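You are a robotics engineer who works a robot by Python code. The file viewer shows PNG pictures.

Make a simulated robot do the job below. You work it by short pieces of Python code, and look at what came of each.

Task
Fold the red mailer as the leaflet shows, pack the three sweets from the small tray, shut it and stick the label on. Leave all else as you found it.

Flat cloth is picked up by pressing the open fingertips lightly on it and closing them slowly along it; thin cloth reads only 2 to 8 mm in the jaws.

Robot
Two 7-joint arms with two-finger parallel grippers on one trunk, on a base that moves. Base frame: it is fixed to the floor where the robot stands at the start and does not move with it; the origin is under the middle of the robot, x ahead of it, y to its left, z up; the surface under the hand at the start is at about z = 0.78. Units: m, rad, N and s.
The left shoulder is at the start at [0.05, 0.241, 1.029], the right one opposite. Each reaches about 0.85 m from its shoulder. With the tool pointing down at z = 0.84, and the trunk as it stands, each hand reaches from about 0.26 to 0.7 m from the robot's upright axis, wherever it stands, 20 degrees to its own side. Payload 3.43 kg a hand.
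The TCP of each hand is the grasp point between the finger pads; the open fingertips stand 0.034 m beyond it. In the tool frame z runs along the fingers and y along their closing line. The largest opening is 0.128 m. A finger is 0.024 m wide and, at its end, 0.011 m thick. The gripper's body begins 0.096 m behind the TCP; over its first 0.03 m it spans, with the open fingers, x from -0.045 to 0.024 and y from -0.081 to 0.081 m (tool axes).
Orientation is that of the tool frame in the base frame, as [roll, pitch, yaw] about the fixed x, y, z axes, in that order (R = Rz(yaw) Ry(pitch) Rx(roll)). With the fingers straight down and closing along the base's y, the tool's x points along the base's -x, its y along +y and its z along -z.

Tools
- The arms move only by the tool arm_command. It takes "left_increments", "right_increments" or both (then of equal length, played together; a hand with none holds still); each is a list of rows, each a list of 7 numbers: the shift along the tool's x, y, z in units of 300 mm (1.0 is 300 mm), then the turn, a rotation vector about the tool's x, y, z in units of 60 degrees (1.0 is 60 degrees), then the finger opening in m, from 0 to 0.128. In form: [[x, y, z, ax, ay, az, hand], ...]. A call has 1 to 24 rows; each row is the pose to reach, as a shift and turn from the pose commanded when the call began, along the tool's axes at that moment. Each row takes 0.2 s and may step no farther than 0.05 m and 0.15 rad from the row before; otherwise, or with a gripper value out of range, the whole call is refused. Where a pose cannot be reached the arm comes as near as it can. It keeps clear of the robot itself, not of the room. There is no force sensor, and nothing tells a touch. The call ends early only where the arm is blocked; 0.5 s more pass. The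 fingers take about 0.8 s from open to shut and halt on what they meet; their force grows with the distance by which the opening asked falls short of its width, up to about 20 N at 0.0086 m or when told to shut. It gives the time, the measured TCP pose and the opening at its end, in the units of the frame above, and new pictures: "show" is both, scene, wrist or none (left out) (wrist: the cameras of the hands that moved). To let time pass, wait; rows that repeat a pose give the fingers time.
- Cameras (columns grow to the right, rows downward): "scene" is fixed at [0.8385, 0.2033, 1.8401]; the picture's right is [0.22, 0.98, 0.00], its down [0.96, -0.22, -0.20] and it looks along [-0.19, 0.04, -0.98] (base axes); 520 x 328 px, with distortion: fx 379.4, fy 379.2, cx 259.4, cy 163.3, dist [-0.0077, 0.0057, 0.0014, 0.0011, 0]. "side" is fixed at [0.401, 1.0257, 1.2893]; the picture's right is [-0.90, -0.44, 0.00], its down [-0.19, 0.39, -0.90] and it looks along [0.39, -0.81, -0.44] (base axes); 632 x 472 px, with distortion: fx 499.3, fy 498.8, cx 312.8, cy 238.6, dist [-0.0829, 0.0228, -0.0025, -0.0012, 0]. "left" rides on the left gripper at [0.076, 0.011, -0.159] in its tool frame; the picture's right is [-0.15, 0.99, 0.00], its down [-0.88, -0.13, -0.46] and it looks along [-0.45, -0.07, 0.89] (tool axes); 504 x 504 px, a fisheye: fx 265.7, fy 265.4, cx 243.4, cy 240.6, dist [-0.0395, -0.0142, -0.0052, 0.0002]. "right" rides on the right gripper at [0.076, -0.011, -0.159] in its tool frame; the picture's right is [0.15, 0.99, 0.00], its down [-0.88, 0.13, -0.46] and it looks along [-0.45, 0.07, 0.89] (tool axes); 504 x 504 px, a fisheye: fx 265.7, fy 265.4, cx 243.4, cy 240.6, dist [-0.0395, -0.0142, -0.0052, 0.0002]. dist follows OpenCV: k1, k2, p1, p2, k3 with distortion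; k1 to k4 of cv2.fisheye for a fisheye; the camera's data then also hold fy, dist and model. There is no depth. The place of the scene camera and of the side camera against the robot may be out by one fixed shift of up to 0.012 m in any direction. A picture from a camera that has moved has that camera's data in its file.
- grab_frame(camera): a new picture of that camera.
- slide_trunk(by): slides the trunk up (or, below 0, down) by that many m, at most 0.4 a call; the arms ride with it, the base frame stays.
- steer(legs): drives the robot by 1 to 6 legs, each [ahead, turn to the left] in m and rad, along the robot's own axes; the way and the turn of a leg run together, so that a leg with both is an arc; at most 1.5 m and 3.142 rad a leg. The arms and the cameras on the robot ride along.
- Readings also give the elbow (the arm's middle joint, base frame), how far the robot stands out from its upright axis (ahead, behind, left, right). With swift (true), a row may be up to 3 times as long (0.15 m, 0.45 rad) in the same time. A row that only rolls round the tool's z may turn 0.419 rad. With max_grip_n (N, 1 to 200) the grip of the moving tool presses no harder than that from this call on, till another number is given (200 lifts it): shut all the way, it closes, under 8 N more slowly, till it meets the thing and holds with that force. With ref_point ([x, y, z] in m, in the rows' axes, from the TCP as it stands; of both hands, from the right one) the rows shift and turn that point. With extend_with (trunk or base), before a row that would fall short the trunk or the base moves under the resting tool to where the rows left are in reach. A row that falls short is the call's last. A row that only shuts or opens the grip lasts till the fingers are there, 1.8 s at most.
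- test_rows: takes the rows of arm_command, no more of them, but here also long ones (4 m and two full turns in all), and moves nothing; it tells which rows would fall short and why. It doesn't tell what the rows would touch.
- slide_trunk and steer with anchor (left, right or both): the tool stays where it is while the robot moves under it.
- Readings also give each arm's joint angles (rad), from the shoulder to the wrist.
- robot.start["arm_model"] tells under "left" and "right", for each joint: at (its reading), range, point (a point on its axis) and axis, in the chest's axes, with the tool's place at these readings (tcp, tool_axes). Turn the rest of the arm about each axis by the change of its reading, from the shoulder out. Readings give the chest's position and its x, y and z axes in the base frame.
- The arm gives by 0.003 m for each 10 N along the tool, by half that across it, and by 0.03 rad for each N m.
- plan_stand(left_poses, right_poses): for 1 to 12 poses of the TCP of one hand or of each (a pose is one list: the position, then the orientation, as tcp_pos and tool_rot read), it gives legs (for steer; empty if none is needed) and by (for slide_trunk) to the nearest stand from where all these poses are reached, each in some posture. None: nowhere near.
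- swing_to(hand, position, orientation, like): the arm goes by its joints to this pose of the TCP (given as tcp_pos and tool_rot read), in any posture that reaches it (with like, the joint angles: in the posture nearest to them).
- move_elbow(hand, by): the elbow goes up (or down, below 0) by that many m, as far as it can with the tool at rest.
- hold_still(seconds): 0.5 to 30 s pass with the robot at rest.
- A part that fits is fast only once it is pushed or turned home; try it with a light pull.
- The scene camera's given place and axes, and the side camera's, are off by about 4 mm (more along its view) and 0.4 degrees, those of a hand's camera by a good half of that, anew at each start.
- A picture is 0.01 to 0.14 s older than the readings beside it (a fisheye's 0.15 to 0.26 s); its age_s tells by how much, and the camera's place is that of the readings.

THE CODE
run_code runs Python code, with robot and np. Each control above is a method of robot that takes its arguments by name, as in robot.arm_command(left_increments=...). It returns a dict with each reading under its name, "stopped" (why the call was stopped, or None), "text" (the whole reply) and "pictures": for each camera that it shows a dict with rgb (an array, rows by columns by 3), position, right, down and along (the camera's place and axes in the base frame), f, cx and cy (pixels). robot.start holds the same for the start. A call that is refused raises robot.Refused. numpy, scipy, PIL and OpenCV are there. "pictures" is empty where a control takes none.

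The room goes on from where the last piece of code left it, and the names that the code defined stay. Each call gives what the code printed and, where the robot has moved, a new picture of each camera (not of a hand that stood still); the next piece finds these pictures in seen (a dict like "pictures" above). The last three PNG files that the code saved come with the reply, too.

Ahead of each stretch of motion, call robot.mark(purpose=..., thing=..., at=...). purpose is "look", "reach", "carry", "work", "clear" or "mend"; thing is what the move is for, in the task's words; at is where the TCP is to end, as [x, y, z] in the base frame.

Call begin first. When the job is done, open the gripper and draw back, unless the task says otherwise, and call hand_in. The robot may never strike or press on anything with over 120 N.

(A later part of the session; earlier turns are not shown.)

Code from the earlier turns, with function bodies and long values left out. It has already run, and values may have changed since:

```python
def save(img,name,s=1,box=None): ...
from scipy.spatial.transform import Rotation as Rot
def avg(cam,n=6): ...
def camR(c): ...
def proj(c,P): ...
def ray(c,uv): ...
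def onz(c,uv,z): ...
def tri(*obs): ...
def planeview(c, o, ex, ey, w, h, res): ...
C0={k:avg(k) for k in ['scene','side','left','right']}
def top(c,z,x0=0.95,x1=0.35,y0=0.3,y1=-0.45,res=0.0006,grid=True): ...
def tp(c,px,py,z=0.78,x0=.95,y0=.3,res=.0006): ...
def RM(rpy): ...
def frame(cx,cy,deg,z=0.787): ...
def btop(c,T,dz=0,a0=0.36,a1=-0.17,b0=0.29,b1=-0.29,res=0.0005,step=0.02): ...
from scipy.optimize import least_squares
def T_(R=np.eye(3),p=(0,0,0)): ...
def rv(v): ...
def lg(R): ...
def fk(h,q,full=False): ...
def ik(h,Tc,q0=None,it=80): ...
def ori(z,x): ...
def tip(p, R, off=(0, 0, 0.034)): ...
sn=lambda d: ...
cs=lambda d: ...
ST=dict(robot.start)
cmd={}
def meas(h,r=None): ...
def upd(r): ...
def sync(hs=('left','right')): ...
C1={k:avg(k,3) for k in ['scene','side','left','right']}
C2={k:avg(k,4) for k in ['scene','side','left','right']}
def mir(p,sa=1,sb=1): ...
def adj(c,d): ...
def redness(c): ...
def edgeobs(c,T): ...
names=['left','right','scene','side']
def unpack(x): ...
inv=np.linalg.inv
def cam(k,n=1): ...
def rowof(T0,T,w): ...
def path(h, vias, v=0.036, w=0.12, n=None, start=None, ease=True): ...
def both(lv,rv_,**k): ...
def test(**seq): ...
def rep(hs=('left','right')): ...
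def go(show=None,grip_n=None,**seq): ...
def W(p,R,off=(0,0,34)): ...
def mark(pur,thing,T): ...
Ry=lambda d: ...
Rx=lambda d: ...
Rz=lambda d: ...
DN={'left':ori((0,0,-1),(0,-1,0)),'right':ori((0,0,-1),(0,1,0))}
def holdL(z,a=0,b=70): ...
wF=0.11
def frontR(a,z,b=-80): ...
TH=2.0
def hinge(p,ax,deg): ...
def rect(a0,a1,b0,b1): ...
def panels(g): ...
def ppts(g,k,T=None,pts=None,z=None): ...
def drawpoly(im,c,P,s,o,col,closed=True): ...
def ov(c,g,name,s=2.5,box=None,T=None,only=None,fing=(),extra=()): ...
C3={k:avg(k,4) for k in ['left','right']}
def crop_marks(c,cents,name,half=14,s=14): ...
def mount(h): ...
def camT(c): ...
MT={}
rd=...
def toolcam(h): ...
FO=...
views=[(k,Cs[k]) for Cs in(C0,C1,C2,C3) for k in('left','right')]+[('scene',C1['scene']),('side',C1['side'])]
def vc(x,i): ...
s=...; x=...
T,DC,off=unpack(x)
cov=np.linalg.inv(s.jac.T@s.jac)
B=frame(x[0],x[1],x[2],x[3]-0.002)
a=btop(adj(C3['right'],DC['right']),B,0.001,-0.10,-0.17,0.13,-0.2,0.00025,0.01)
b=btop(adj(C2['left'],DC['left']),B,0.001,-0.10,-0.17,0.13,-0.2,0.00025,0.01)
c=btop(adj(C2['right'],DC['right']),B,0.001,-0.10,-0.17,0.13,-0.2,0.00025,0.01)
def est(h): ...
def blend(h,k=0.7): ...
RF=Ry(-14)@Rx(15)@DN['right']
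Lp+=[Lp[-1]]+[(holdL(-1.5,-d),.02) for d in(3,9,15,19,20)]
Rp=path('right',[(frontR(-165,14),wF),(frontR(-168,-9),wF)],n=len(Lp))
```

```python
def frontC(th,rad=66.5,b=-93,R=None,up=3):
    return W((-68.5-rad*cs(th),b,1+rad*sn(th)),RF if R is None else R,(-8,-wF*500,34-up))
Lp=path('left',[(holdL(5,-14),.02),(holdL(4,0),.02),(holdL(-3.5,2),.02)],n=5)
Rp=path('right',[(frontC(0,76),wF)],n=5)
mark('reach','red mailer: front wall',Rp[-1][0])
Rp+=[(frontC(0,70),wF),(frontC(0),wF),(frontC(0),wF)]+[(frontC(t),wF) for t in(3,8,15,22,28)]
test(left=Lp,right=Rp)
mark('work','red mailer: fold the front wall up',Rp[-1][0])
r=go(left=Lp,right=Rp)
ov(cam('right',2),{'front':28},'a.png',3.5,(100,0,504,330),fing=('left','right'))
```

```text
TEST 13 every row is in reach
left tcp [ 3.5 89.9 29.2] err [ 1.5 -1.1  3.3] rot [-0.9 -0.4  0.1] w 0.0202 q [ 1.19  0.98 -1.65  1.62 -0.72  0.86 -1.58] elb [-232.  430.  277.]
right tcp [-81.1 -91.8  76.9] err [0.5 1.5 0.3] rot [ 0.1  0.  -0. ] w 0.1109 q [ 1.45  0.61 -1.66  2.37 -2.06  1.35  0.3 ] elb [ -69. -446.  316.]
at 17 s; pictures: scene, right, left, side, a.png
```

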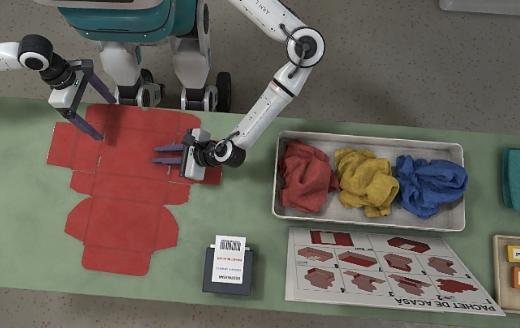

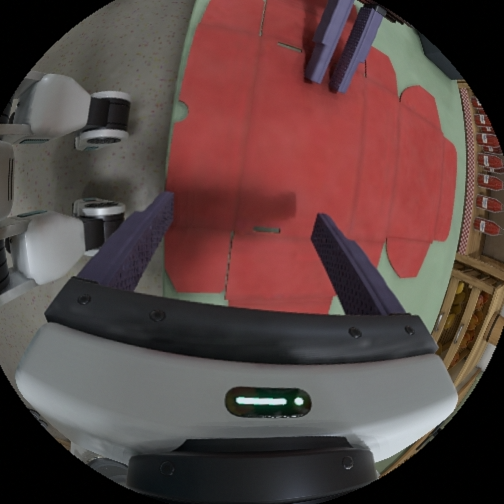

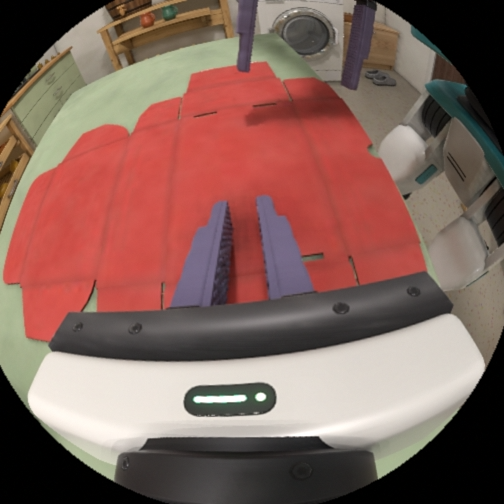

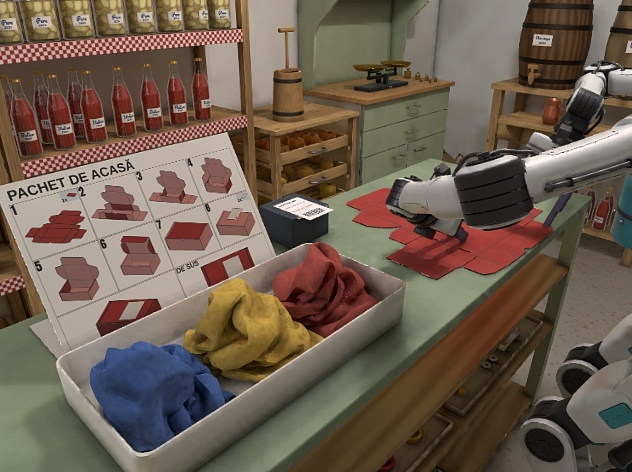

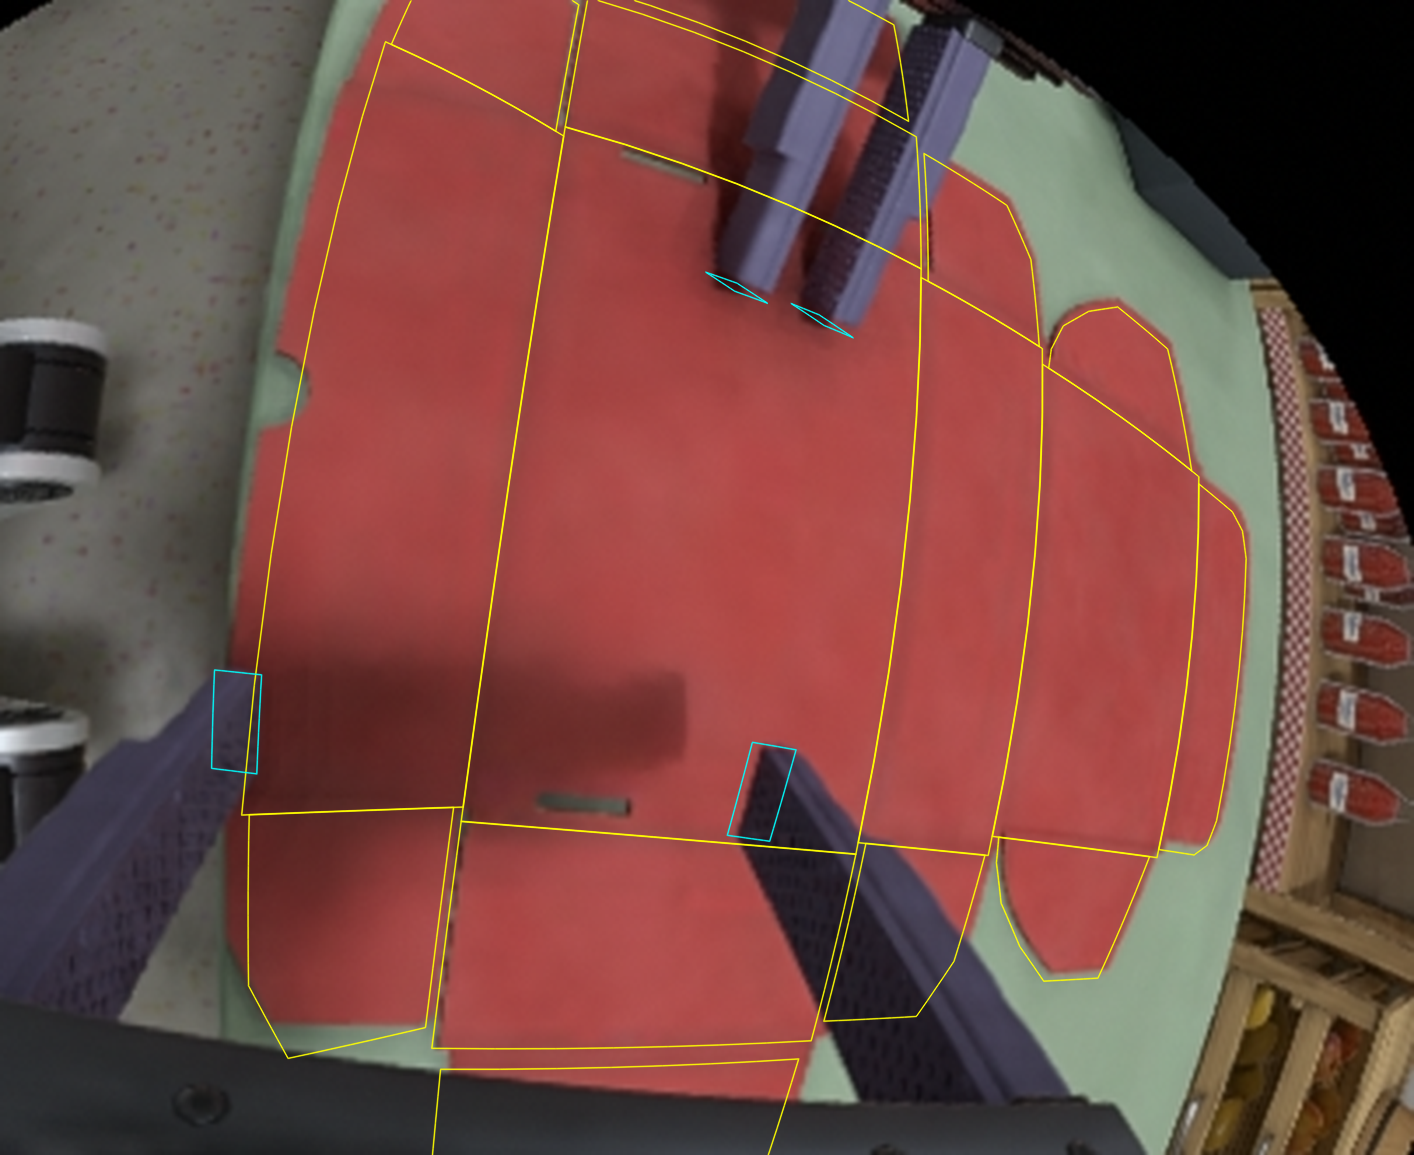

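```python
def fitflat(cams,T0,pr=True):
    y=np.r_[T0[0,3],T0[1,3],np.degrees(np.arctan2(T0[1,0],T0[0,0])),np.zeros(6*len(cams))];zt=T0[2,3]+TH/1000
    for itn in range(3):
        obs=[edgeobs(adj(c,y[3+6*i:9+6*i]),frame(*y[:3],zt)) for i,c in enumerate(cams)]
        def res(y):
            T=frame(*y[:3],zt);out=[]
            for i,(c,ob) in enumerate(zip(cams,obs)):
                if not ob: continue
                c=adj(c,y[3+6*i:9+6*i]);p=np.array([o[0]+o[1]*off[o[2]] for o in ob]);n=np.array([o[1] for o in ob]);t=np.c_[-n[:,1],n[:,0],n[:,2]]
                u=proj(c,p@T[:3,:3].T+T[:3,3]);u2=proj(c,(p+.001*t)@T[:3,:3].T+T[:3,3]);d=u2-u;d/=np.linalg.norm(d,axis=1)[:,None]
                e=np.array([o[3] for o in ob])-u;out.append((e[:,0]*d[:,1]-e[:,1]*d[:,0])/0.8)
            out.append(y[3:]/np.tile([.0008]*3+[.001]*3,len(cams)));return np.concatenate(out)
        y=least_squares(res,y,loss='soft_l1',x_scale=np.r_[.001,.001,.1,[.001]*(6*len(cams))]).x
    T=frame(*y[:3],T0[2,3]);D=inv(T0)@T
    print('n',[len(o) for o in obs],'shift',np.round(D[:2,3]*1000,1),'yaw',round(np.degrees(np.arctan2(D[1,0],D[0,0])),2),np.round(y[3:]*1000,1));return T
cl,cr,csn=cam('left',8),cam('right',8),cam('scene',3)
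B=fitflat([cl,cr,csn],B)
save(cl['rgb'],'a.png',10,(170,50,310,135));save(cl['rgb'],'b.png',10,(290,230,430,300));save(cr['rgb'],'c.png',8,(245,20,385,110))
```

```text
n [35, 36, 86] shift [1.6 1. ] yaw 0.58 [ 0.1  1.1  0.5  0.5 -0.2  0.3 -0.2  1.   0.1  0.4  0.1 -0.3  0.3  0.1
 -0.   0.1 -0.5  0.1]
at 17 s; pictures: a.png, b.png, c.png
```

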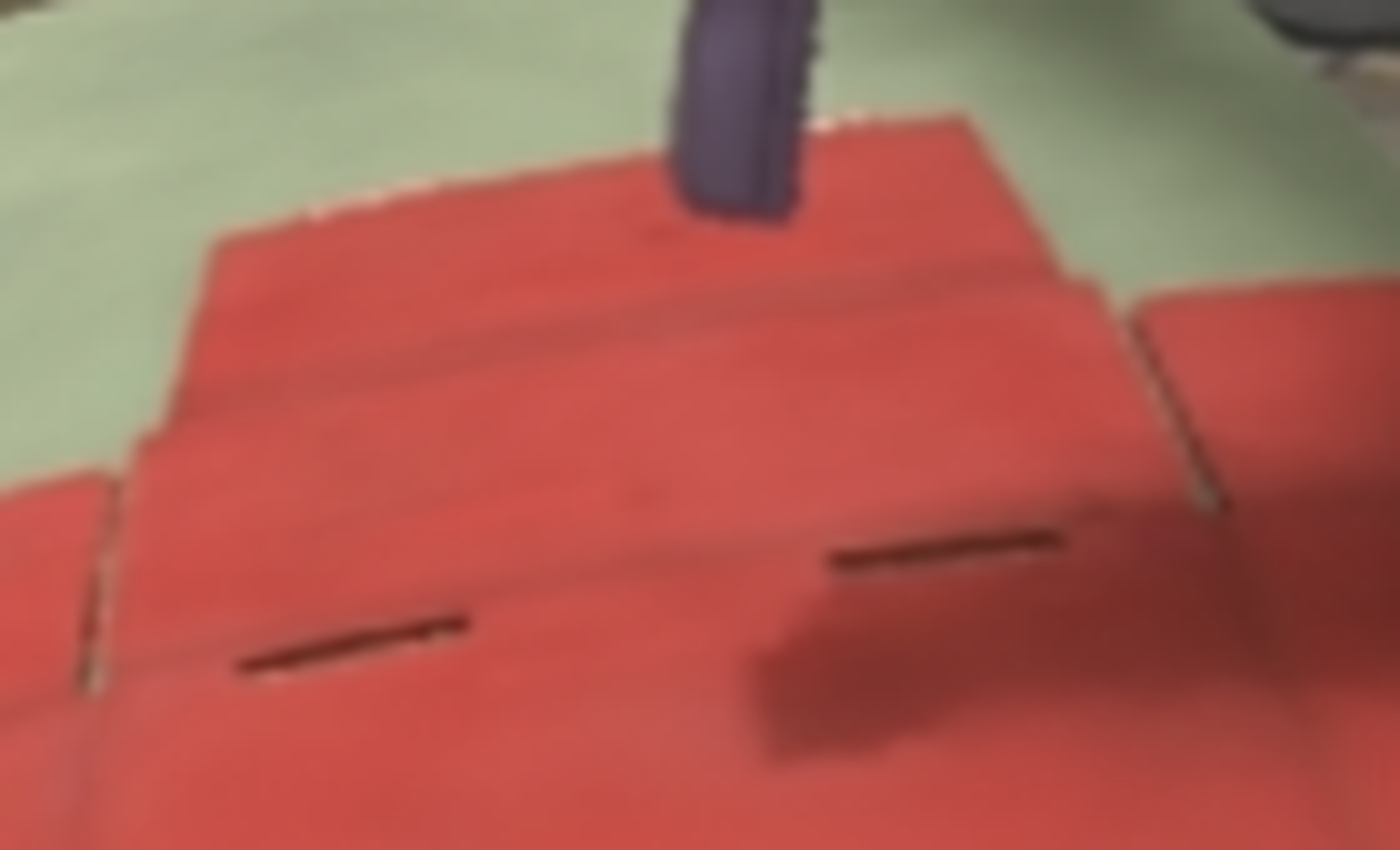

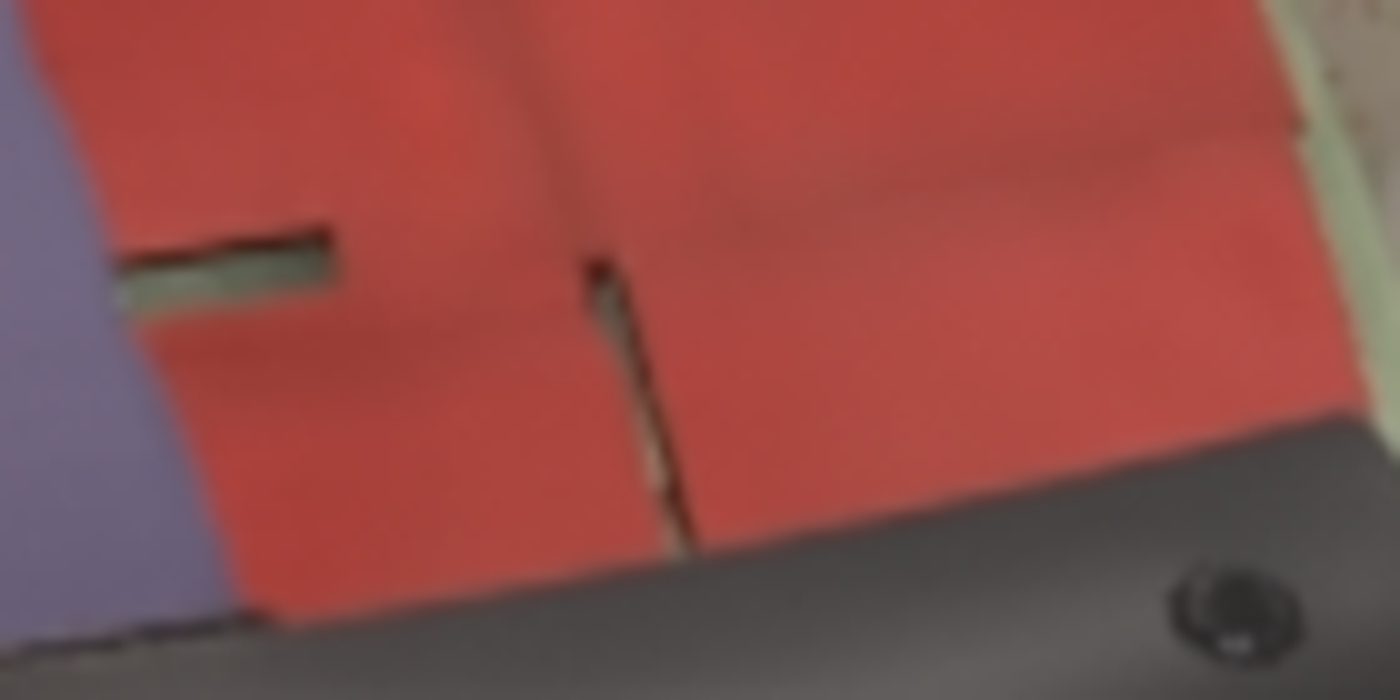

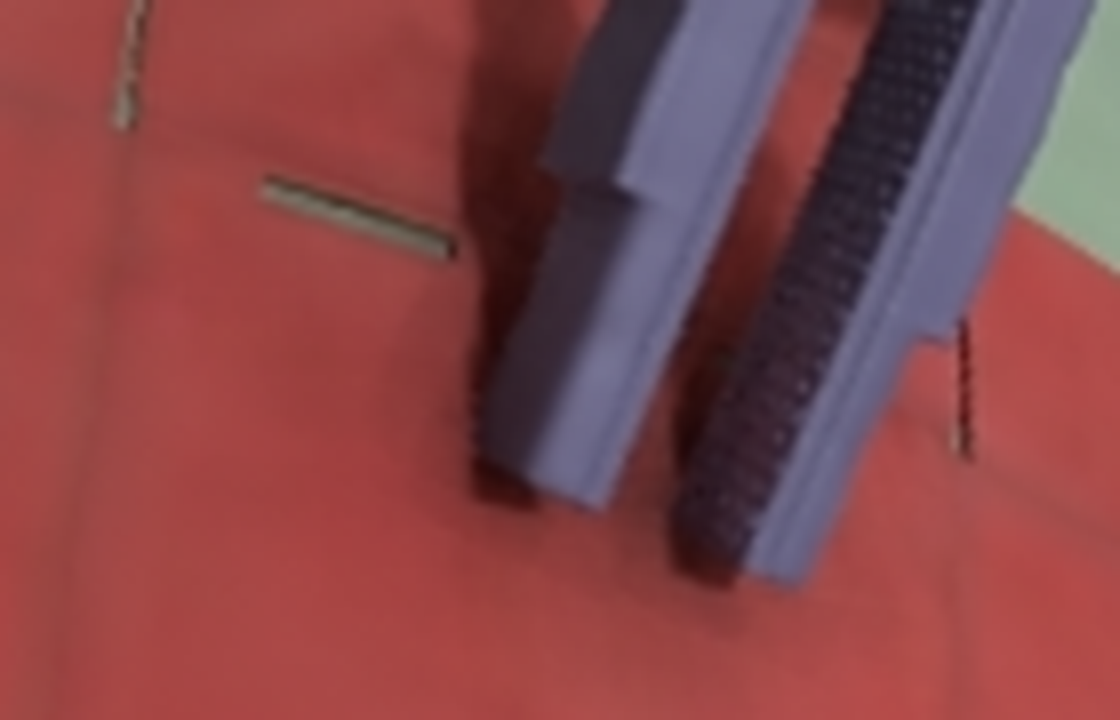

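```python
TH=3.0;B[2,3]-=0.001
RF=Ry(-2.5)@Rx(10)@DN['right'];wF=0.11
print(np.round((inv(B)@cmd['left'])[:3,3]*1000,1))
Lc=cmd['left'].copy();Lc[2,3]-=0.005
Rp=path('right',[(W((-143,-93,14),RF,(-12,-wF*500,34)),wF),(W((-142,-97,-1),RF,(-12,-wF*500,34)),wF)],n=5)
Lp=path('left',[(Lc,.02)],n=5)
mark('mend','red mailer: front wall',Rp[-1][0])
r=go(left=Lp,right=Rp)
cl,cr=cam('left',4),cam('right',4)
Bt=fitflat([cl,cr,cam('scene',2)],B)
ov(cr,{},'a.png',3.5,(100,0,504,330),fing=('left','right'))
ov(cl,{},'b.png',7,(240,40,440,180),fing=('left','right'))
```

```text
[ 1.3 90.  26.8]
left tcp [ 3.5 89.5 31.7] err [ 2.2 -0.4  9.8] rot [-1.6 -0.3 -0.1] w 0.0202 q [ 1.18  0.97 -1.64  1.61 -0.71  0.87 -1.6 ] elb [-232.  432.  276.]
right tcp [-86.8 -92.2  36.9] err [ 1.8 -1.1 -0.1] rot [ 0.2 -0.2 -0. ] w 0.1109 q [ 1.4   0.55 -1.7   2.17 -1.88  1.31  0.17] elb [ -67. -431.  304.]
n [33, 11, 79] shift [-0.3 -0.3] yaw -0.01 [-0.   0.1  0.1  0.1 -0.   0.  -0.   0.3 -0.1  0.1 -0.  -0.1  0.2 -0.
 -0.  -0.  -0.3  0. ]
at 20 s; pictures: scene, right, side, a.png, b.png
```

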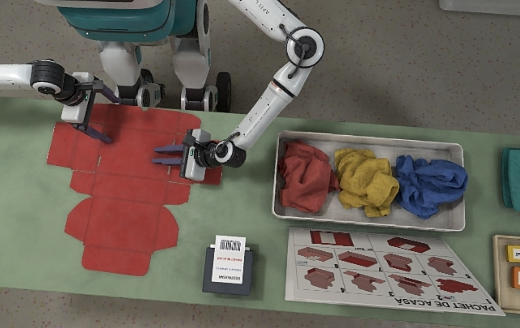

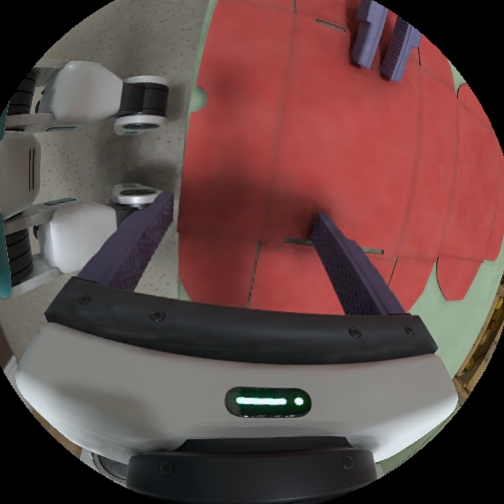

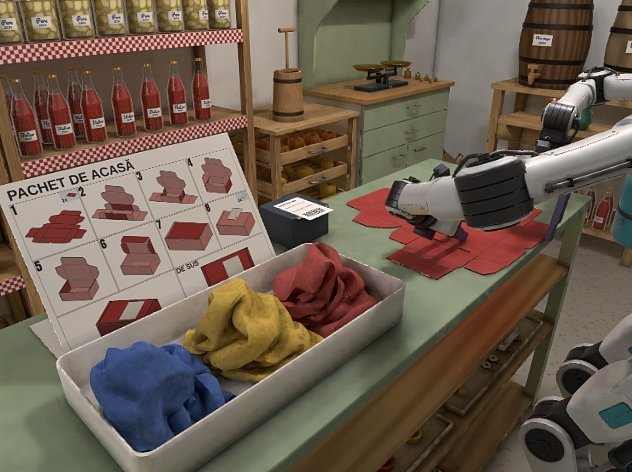

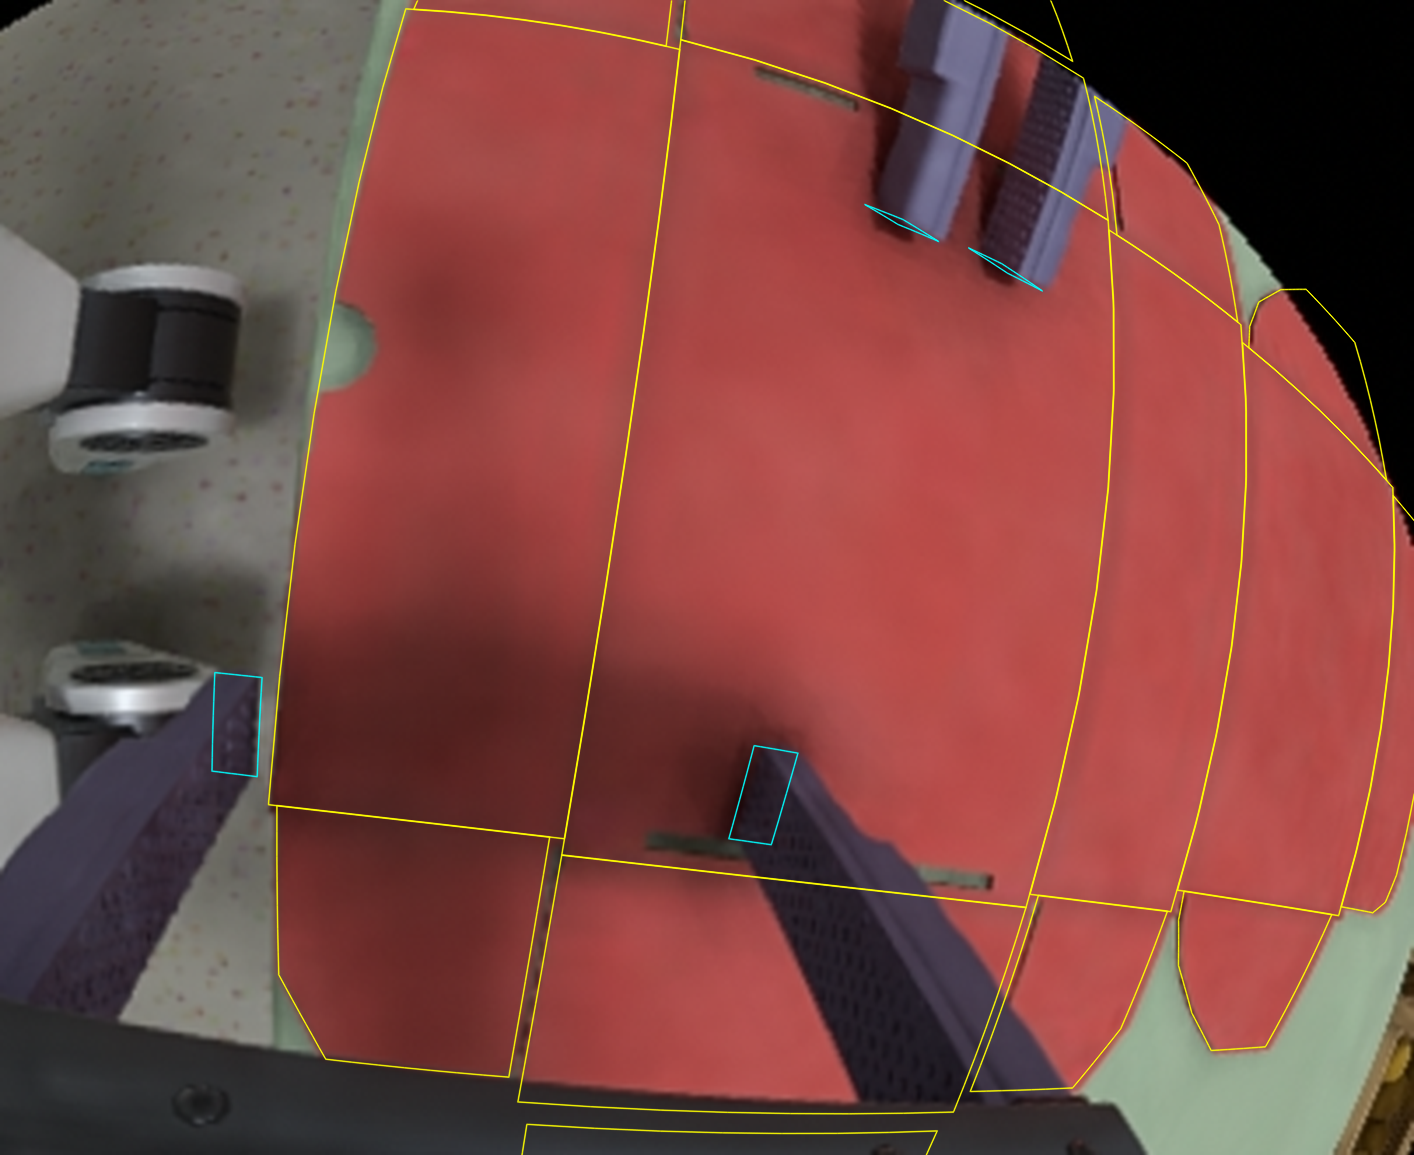

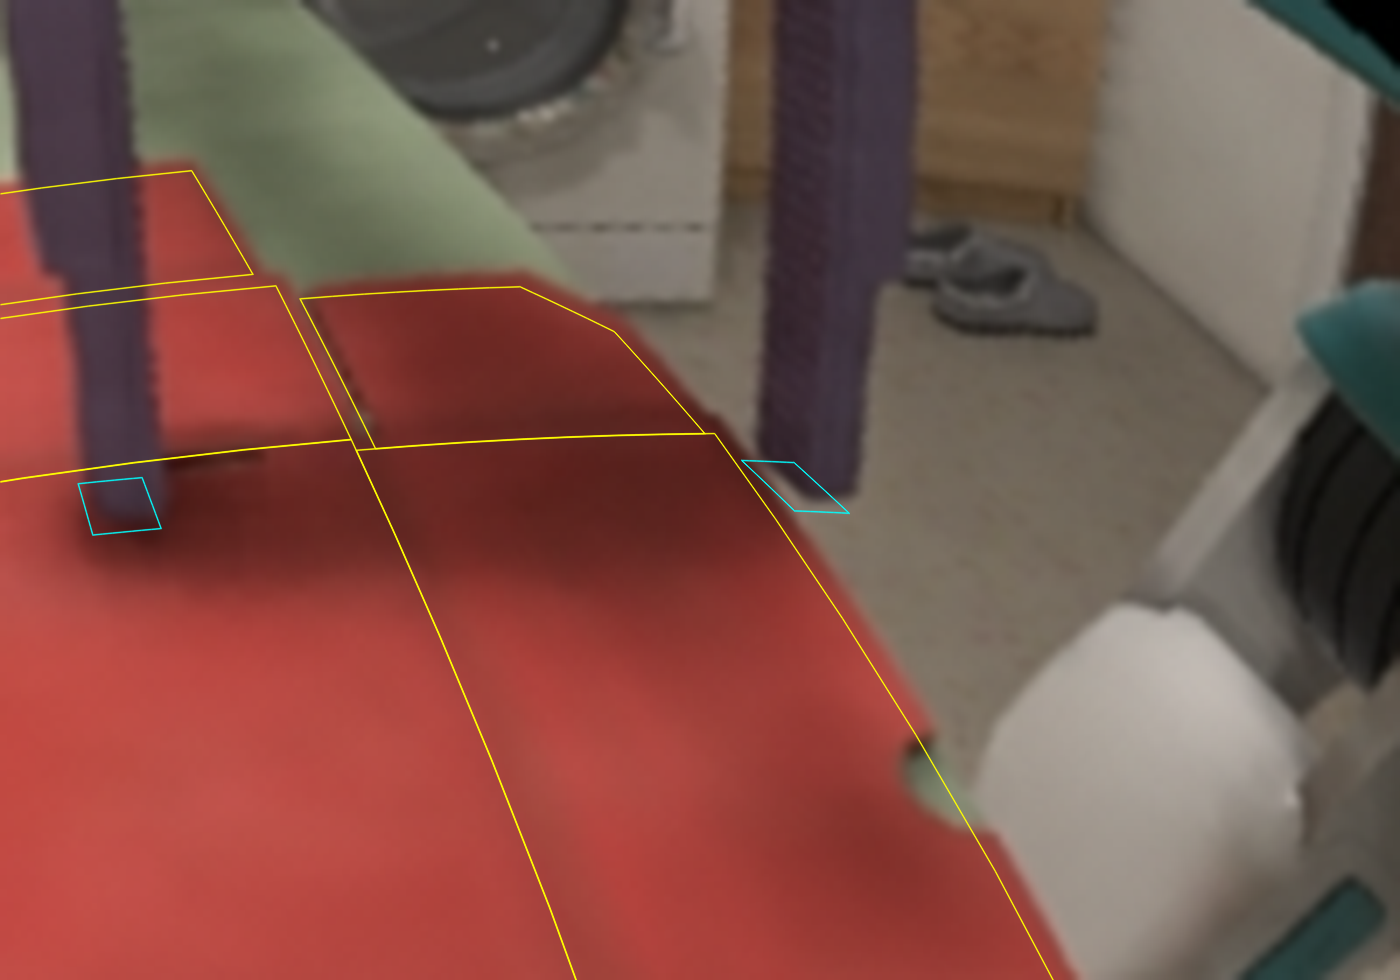

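```python
blend('right',0.6)
def fC(th,rad,phi,b=-96): return (W((-68.5-rad*cs(th),b,1+rad*sn(th)),Ry(-phi)@Rx(10)@DN['right'],(-11,-wF*500,32)),wF)
Rp=[fC(0,68,2.5),fC(0,64.5,2.5),fC(0,64,2.5),fC(4,63.5,4),fC(10,63,9),fC(17,62.5,15),fC(24,62,21),fC(30,61.5,25)]
test(right=Rp)
mark('work','red mailer: fold the front wall up',Rp[-1][0])
r=go(right=Rp)
cl,cr=cam('left',2),cam('right',2)
ov(cl,{'front':30},'b.png',4,(150,0,480,300),fing=('left','right'))
```

```text
blend right [ 2.  -0.4 -0.1]
TEST 8 every row is in reach
right tcp [-87.1 -91.8  86. ] err [-1.  -1.1  0.7] rot [-0.2  0.  -0. ] w 0.1109 q [ 1.5   0.45 -1.74  2.44 -2.23  1.55  0.49] elb [ -57. -401.  324.]
at 22 s; pictures: scene, right, side, b.png
```

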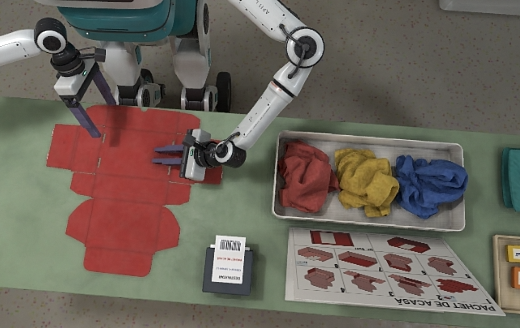

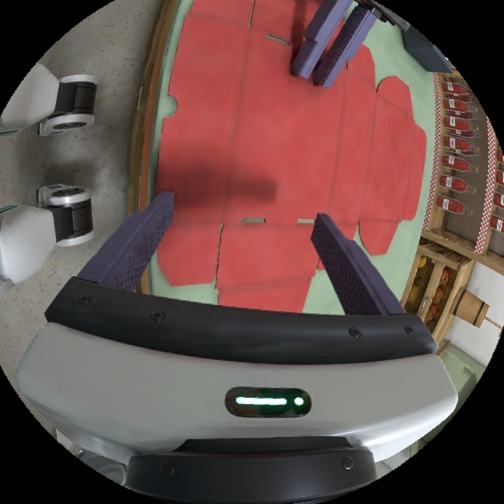

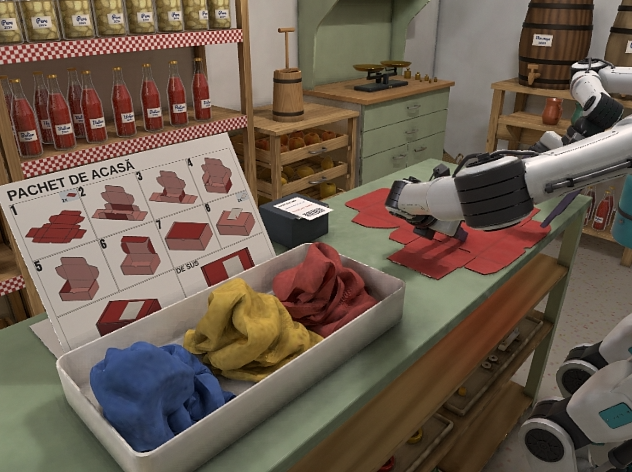

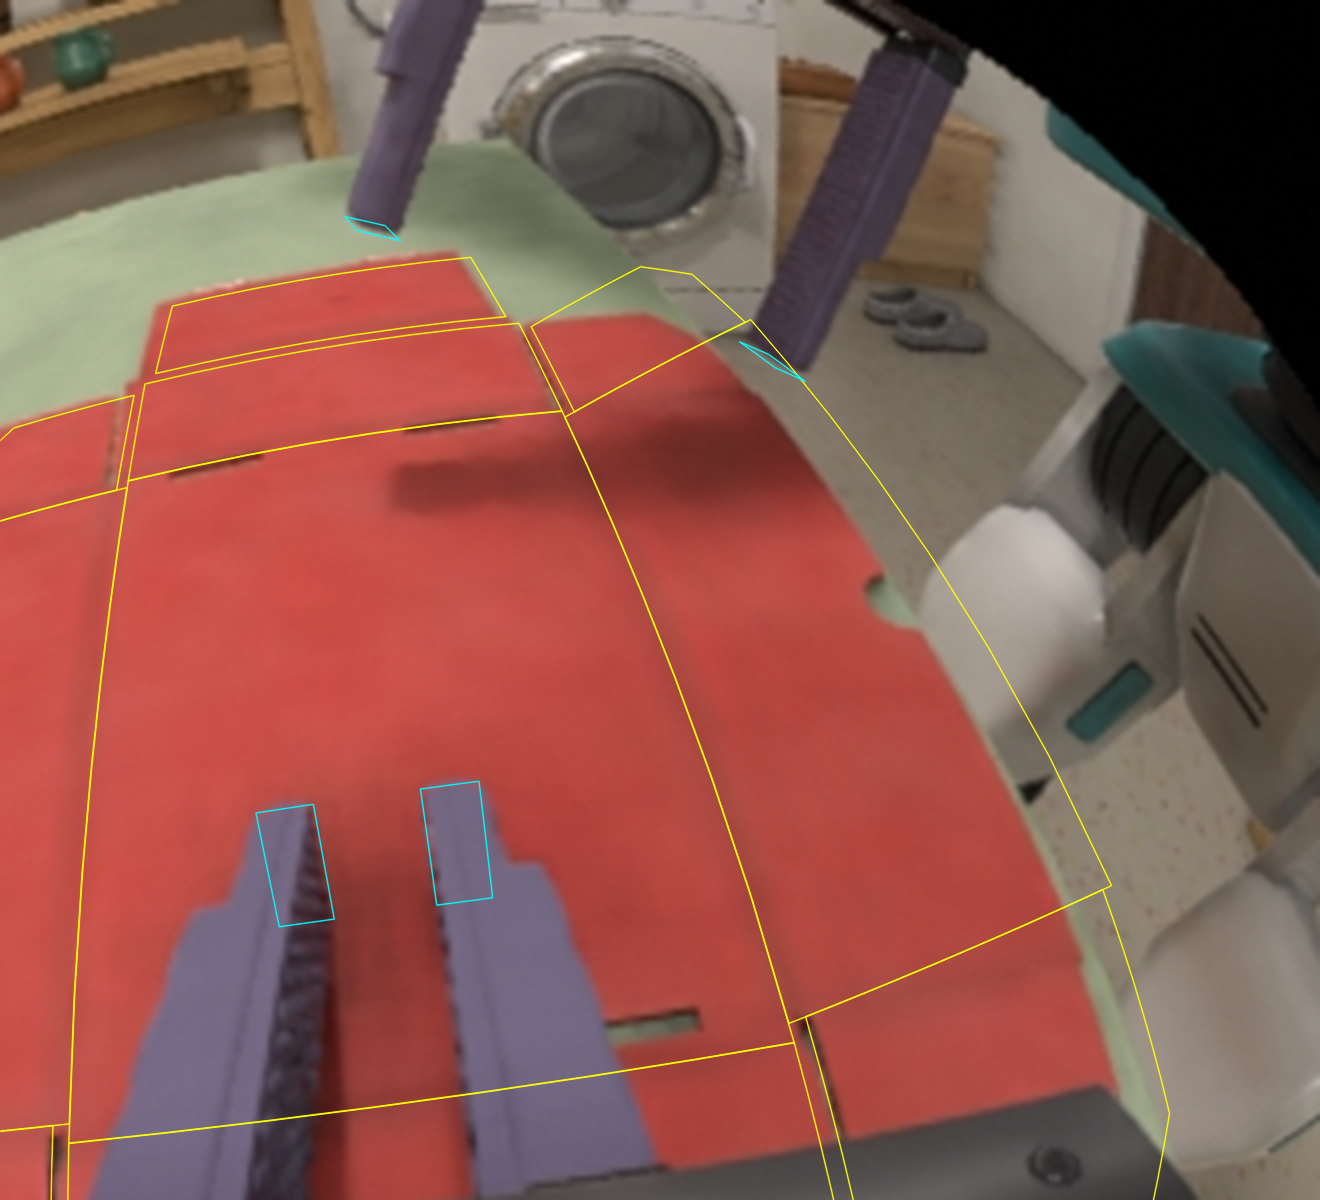

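```python
B=fitflat([cl,cr,cam('scene',2)],B)
wF=0.115;RD=Ry(-10)@Rx(10)@DN['right']
def dragR(a,z): return (W((a,-85,z),RD,(-12,wF*500,34)),wF)
Rp=path('right',[dragR(-38,22),dragR(-35,-2)],n=6)+[dragR(-35,-2)]
Lp=[(cmd['left'].copy(),.02)]*7
for d in(3,8,14,20,24,25):
    Rp.append(dragR(-35-d,-2));Lc=cmd['left'].copy();Lc[:3,3]-=B[:3,0]*d/1000;Lp.append((Lc,.02))
test(left=Lp,right=Rp)
print(np.round((inv(B)@Rp[5][0]@np.array([0,-wF/2,.034,1]))[:3]*1000))
```

```text
n [33, 46, 88] shift [2.3 0. ] yaw 0.92 [-0.3  0.2  0.2  0.2  0.2  0.1 -0.2  0.5 -0.8 -0.1 -0.1  0.   0.2  0.1
 -0.1  0.2 -0.4 -0.2]
TEST 13 every row is in reach
[-149.  -73.  -20.]
at 22 s; pictures: scene, side
```

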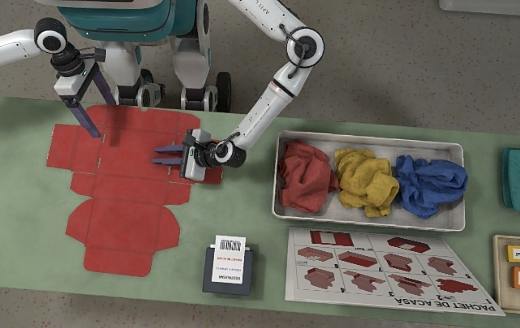

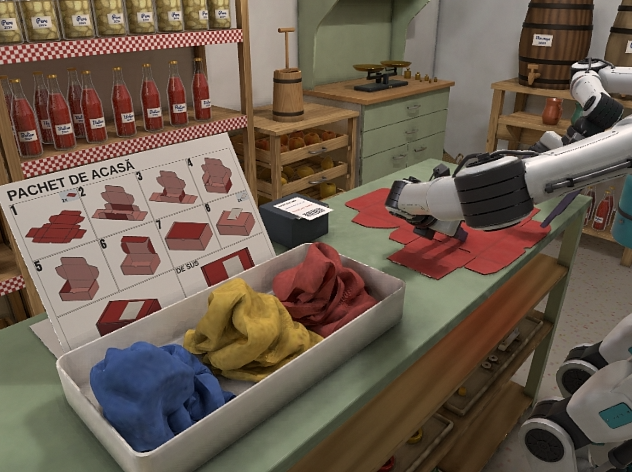

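```python
mark('mend','red mailer: draw the front wall over the table edge',Rp[-1][0])
r=go(left=Lp,right=Rp)
cl,cr=cam('left',2),cam('right',2)
ov(cr,{},'a.png',3,(100,0,504,330),T=B@T_(p=(-.025,0,0)),fing=('left','right'))
```

```text
left tcp [-20.8  89.5  31. ] err [ 3.8 -0.4  9.1] rot [-1.5 -0.5  0.1] w 0.0202 q [ 1.16  1.03 -1.65  1.71 -0.73  0.82 -1.58] elb [-242.  445.  280.]
right tcp [-121.3  -79.5   25.5] err [ 1.5 -0.4  2.4] rot [ 0.2 -1.  -0.1] w 0.1156 q [ 1.37  0.46 -1.78  2.31 -2.15  1.39  0.4 ] elb [ -70. -402.  290.]
at 25 s; pictures: scene, right, left, side, a.png
```

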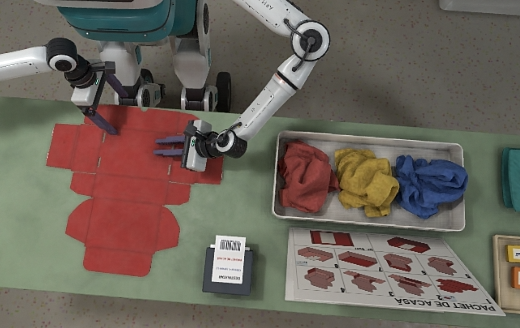

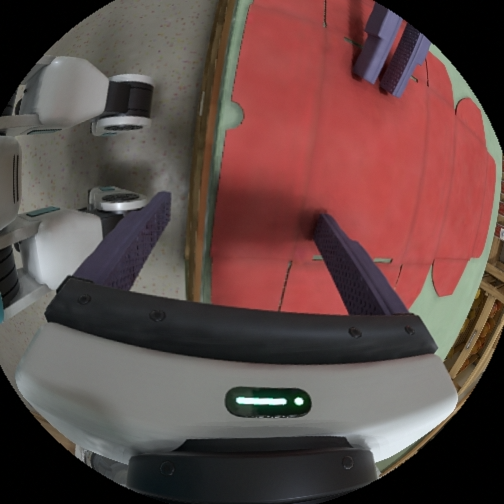

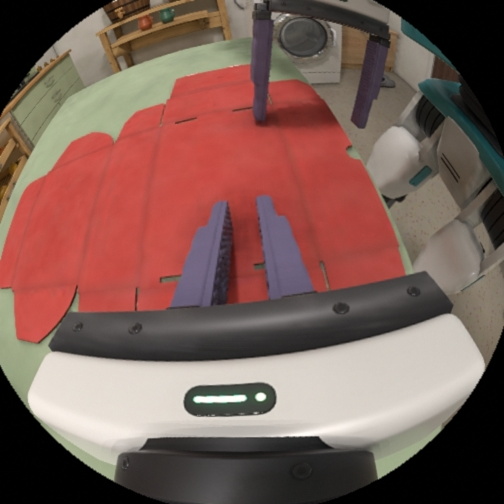

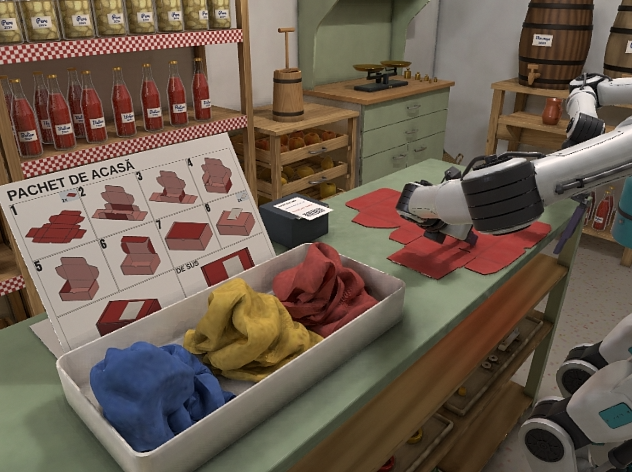

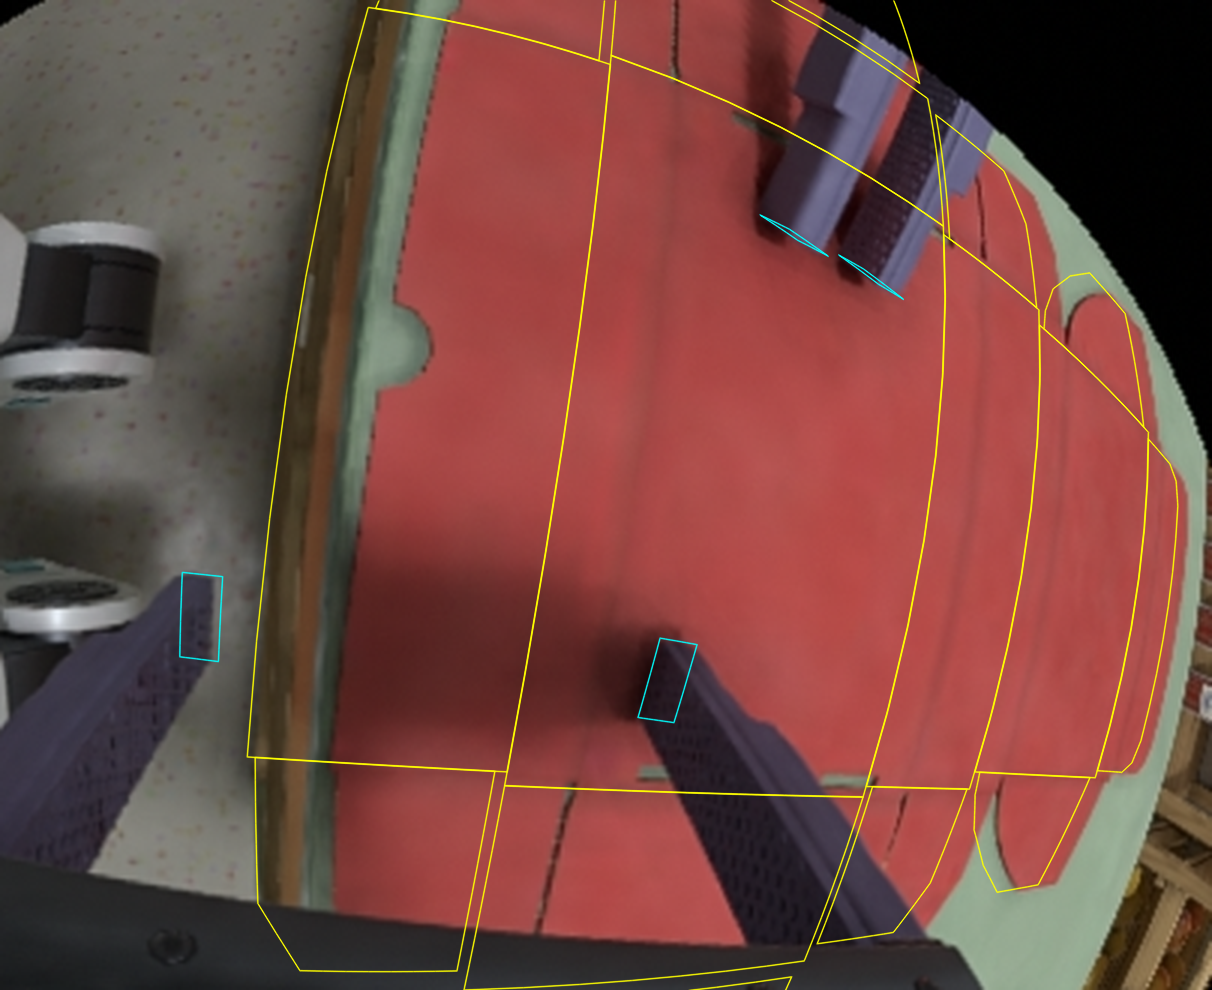

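```python
B=fitflat([cl,cr,cam('scene',2)],B)
wF=0.115;RP=Ry(4)@Rx(4)@DN['right']
def pullR(a,z,b=-215): return (W((a,b,z),RP,(-12,wF*500,34)),wF)
Rp=path('right',[(W((-40,-110,40),Ry(-6)@Rx(8)@DN['right'],(-12,wF*500,34)),wF),pullR(70,22,-208),pullR(76,-1)])
k=len(Rp)
Rp+=[pullR(a,-1) for a in(70,60,48,36,28,25)]
test(right=Rp)
mark('mend','red mailer: draw the front wall over the table edge',Rp[-1][0])
r=go(right=Rp)
cl,cr,cs_=cam('left',2),cam('right',2),cam('scene',2)
save(btop(cs_,B),'a.png')
```

```text
n [25, 31, 94] shift [-2.1  0.1] yaw -0.1 [-0.1 -0.4 -0.2 -0.2  0.1 -0.1  0.5  0.2 -0.1  0.1 -0.2 -0.2  0.4 -0.4
  0.1 -0.7 -0.7 -0. ]
TEST 14 every row is in reach
right tcp [ -28.9 -204.7   40.8] err [1.  0.7 3.1] rot [-0.2 -0.9  0.1] w 0.1155 q [ 1.46  0.82 -1.68  2.02 -1.65  1.39 -0.29] elb [-115. -499.  317.]
at 28 s; pictures: scene, right, side, a.png
```

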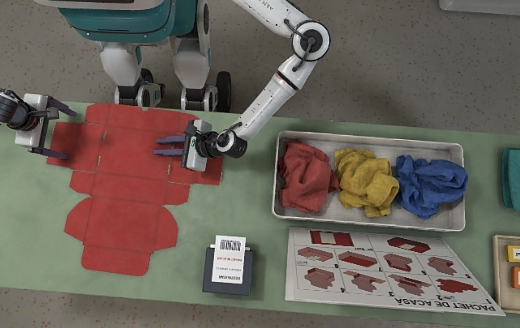

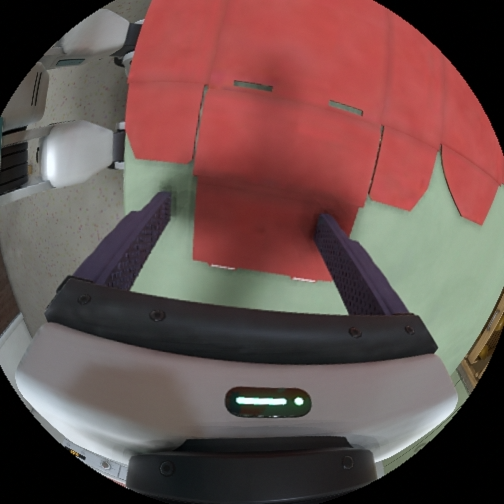

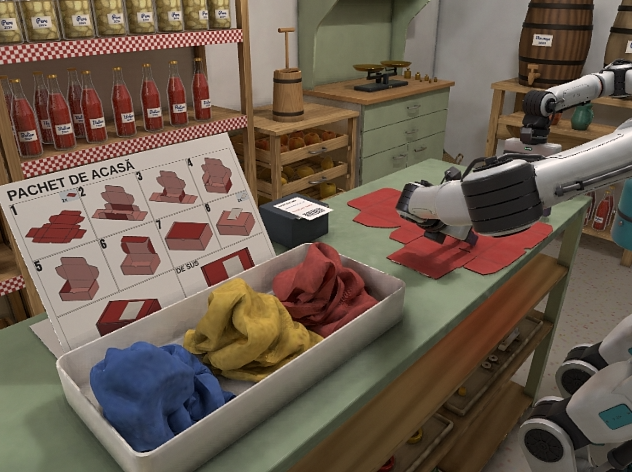

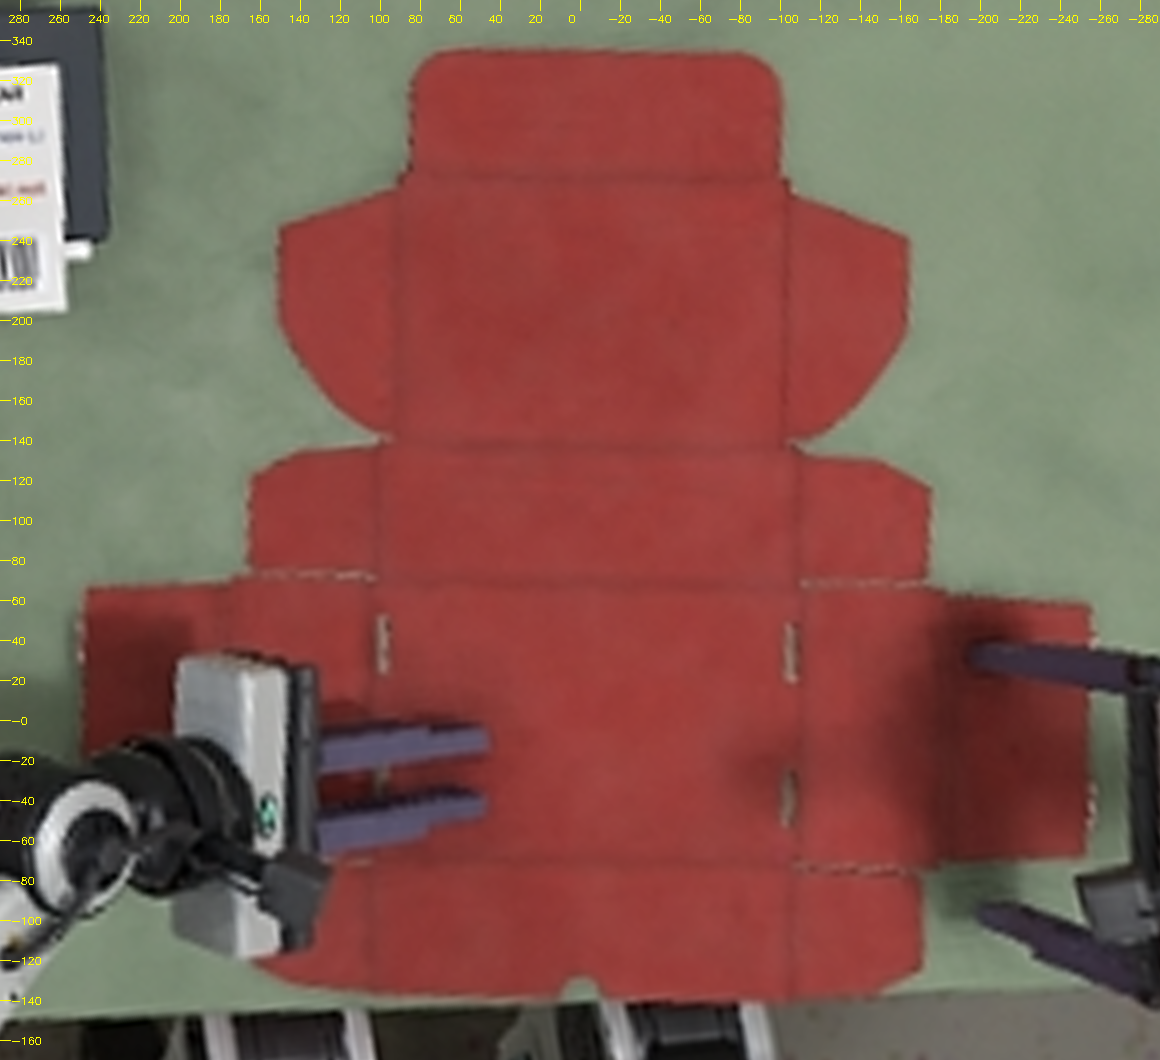

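```python
B=fitflat([cl,cr,cs_],B)
RP=Ry(3.5)@Rx(0)@DN['right']
Rp=path('right',[pullR(32,9),pullR(68,10),pullR(76,-3)],n=5)
Lp=path('left',[(holdL(18,-14,76),.02)],n=5)
Rp+=[pullR(a,-3) for a in(72,64,54,42,30,24,22)]
test(left=Lp,right=Rp)
mark('mend','red mailer: draw the front wall over the table edge',Rp[-1][0])
r=go(left=Lp,right=Rp)
cl,cr,cs_=cam('left',2),cam('right',2),cam('scene',2)
save(btop(cs_,B),'a.png')
```

```text
n [32, 32, 97] shift [-1.6 -0.2] yaw -0.97 [-0.1  0.1  0.2  0.1  0.   0.1  0.1  0.5  0.   0.2  0.1 -0.3  0.5 -0.3
  0.  -0.6 -0.8  0. ]
TEST 12 every row is in reach
left tcp [-13.9  96.3  46.3] err [ 0.1 -0.6 -1.1] rot [-0.2 -0.1 -0.1] w 0.0204 q [ 1.21  1.05 -1.64  1.73 -0.76  0.85 -1.52] elb [-251.  443.  288.]
right tcp [ -32.3 -203.3   36.4] err [ 1.  -0.3  1.9] rot [ 0.1 -0.5 -0. ] w 0.1154 q [ 1.46  0.77 -1.7   2.04 -1.69  1.43 -0.21] elb [ -97. -490.  322.]
at 30 s; pictures: scene, right, left, side, a.png
```

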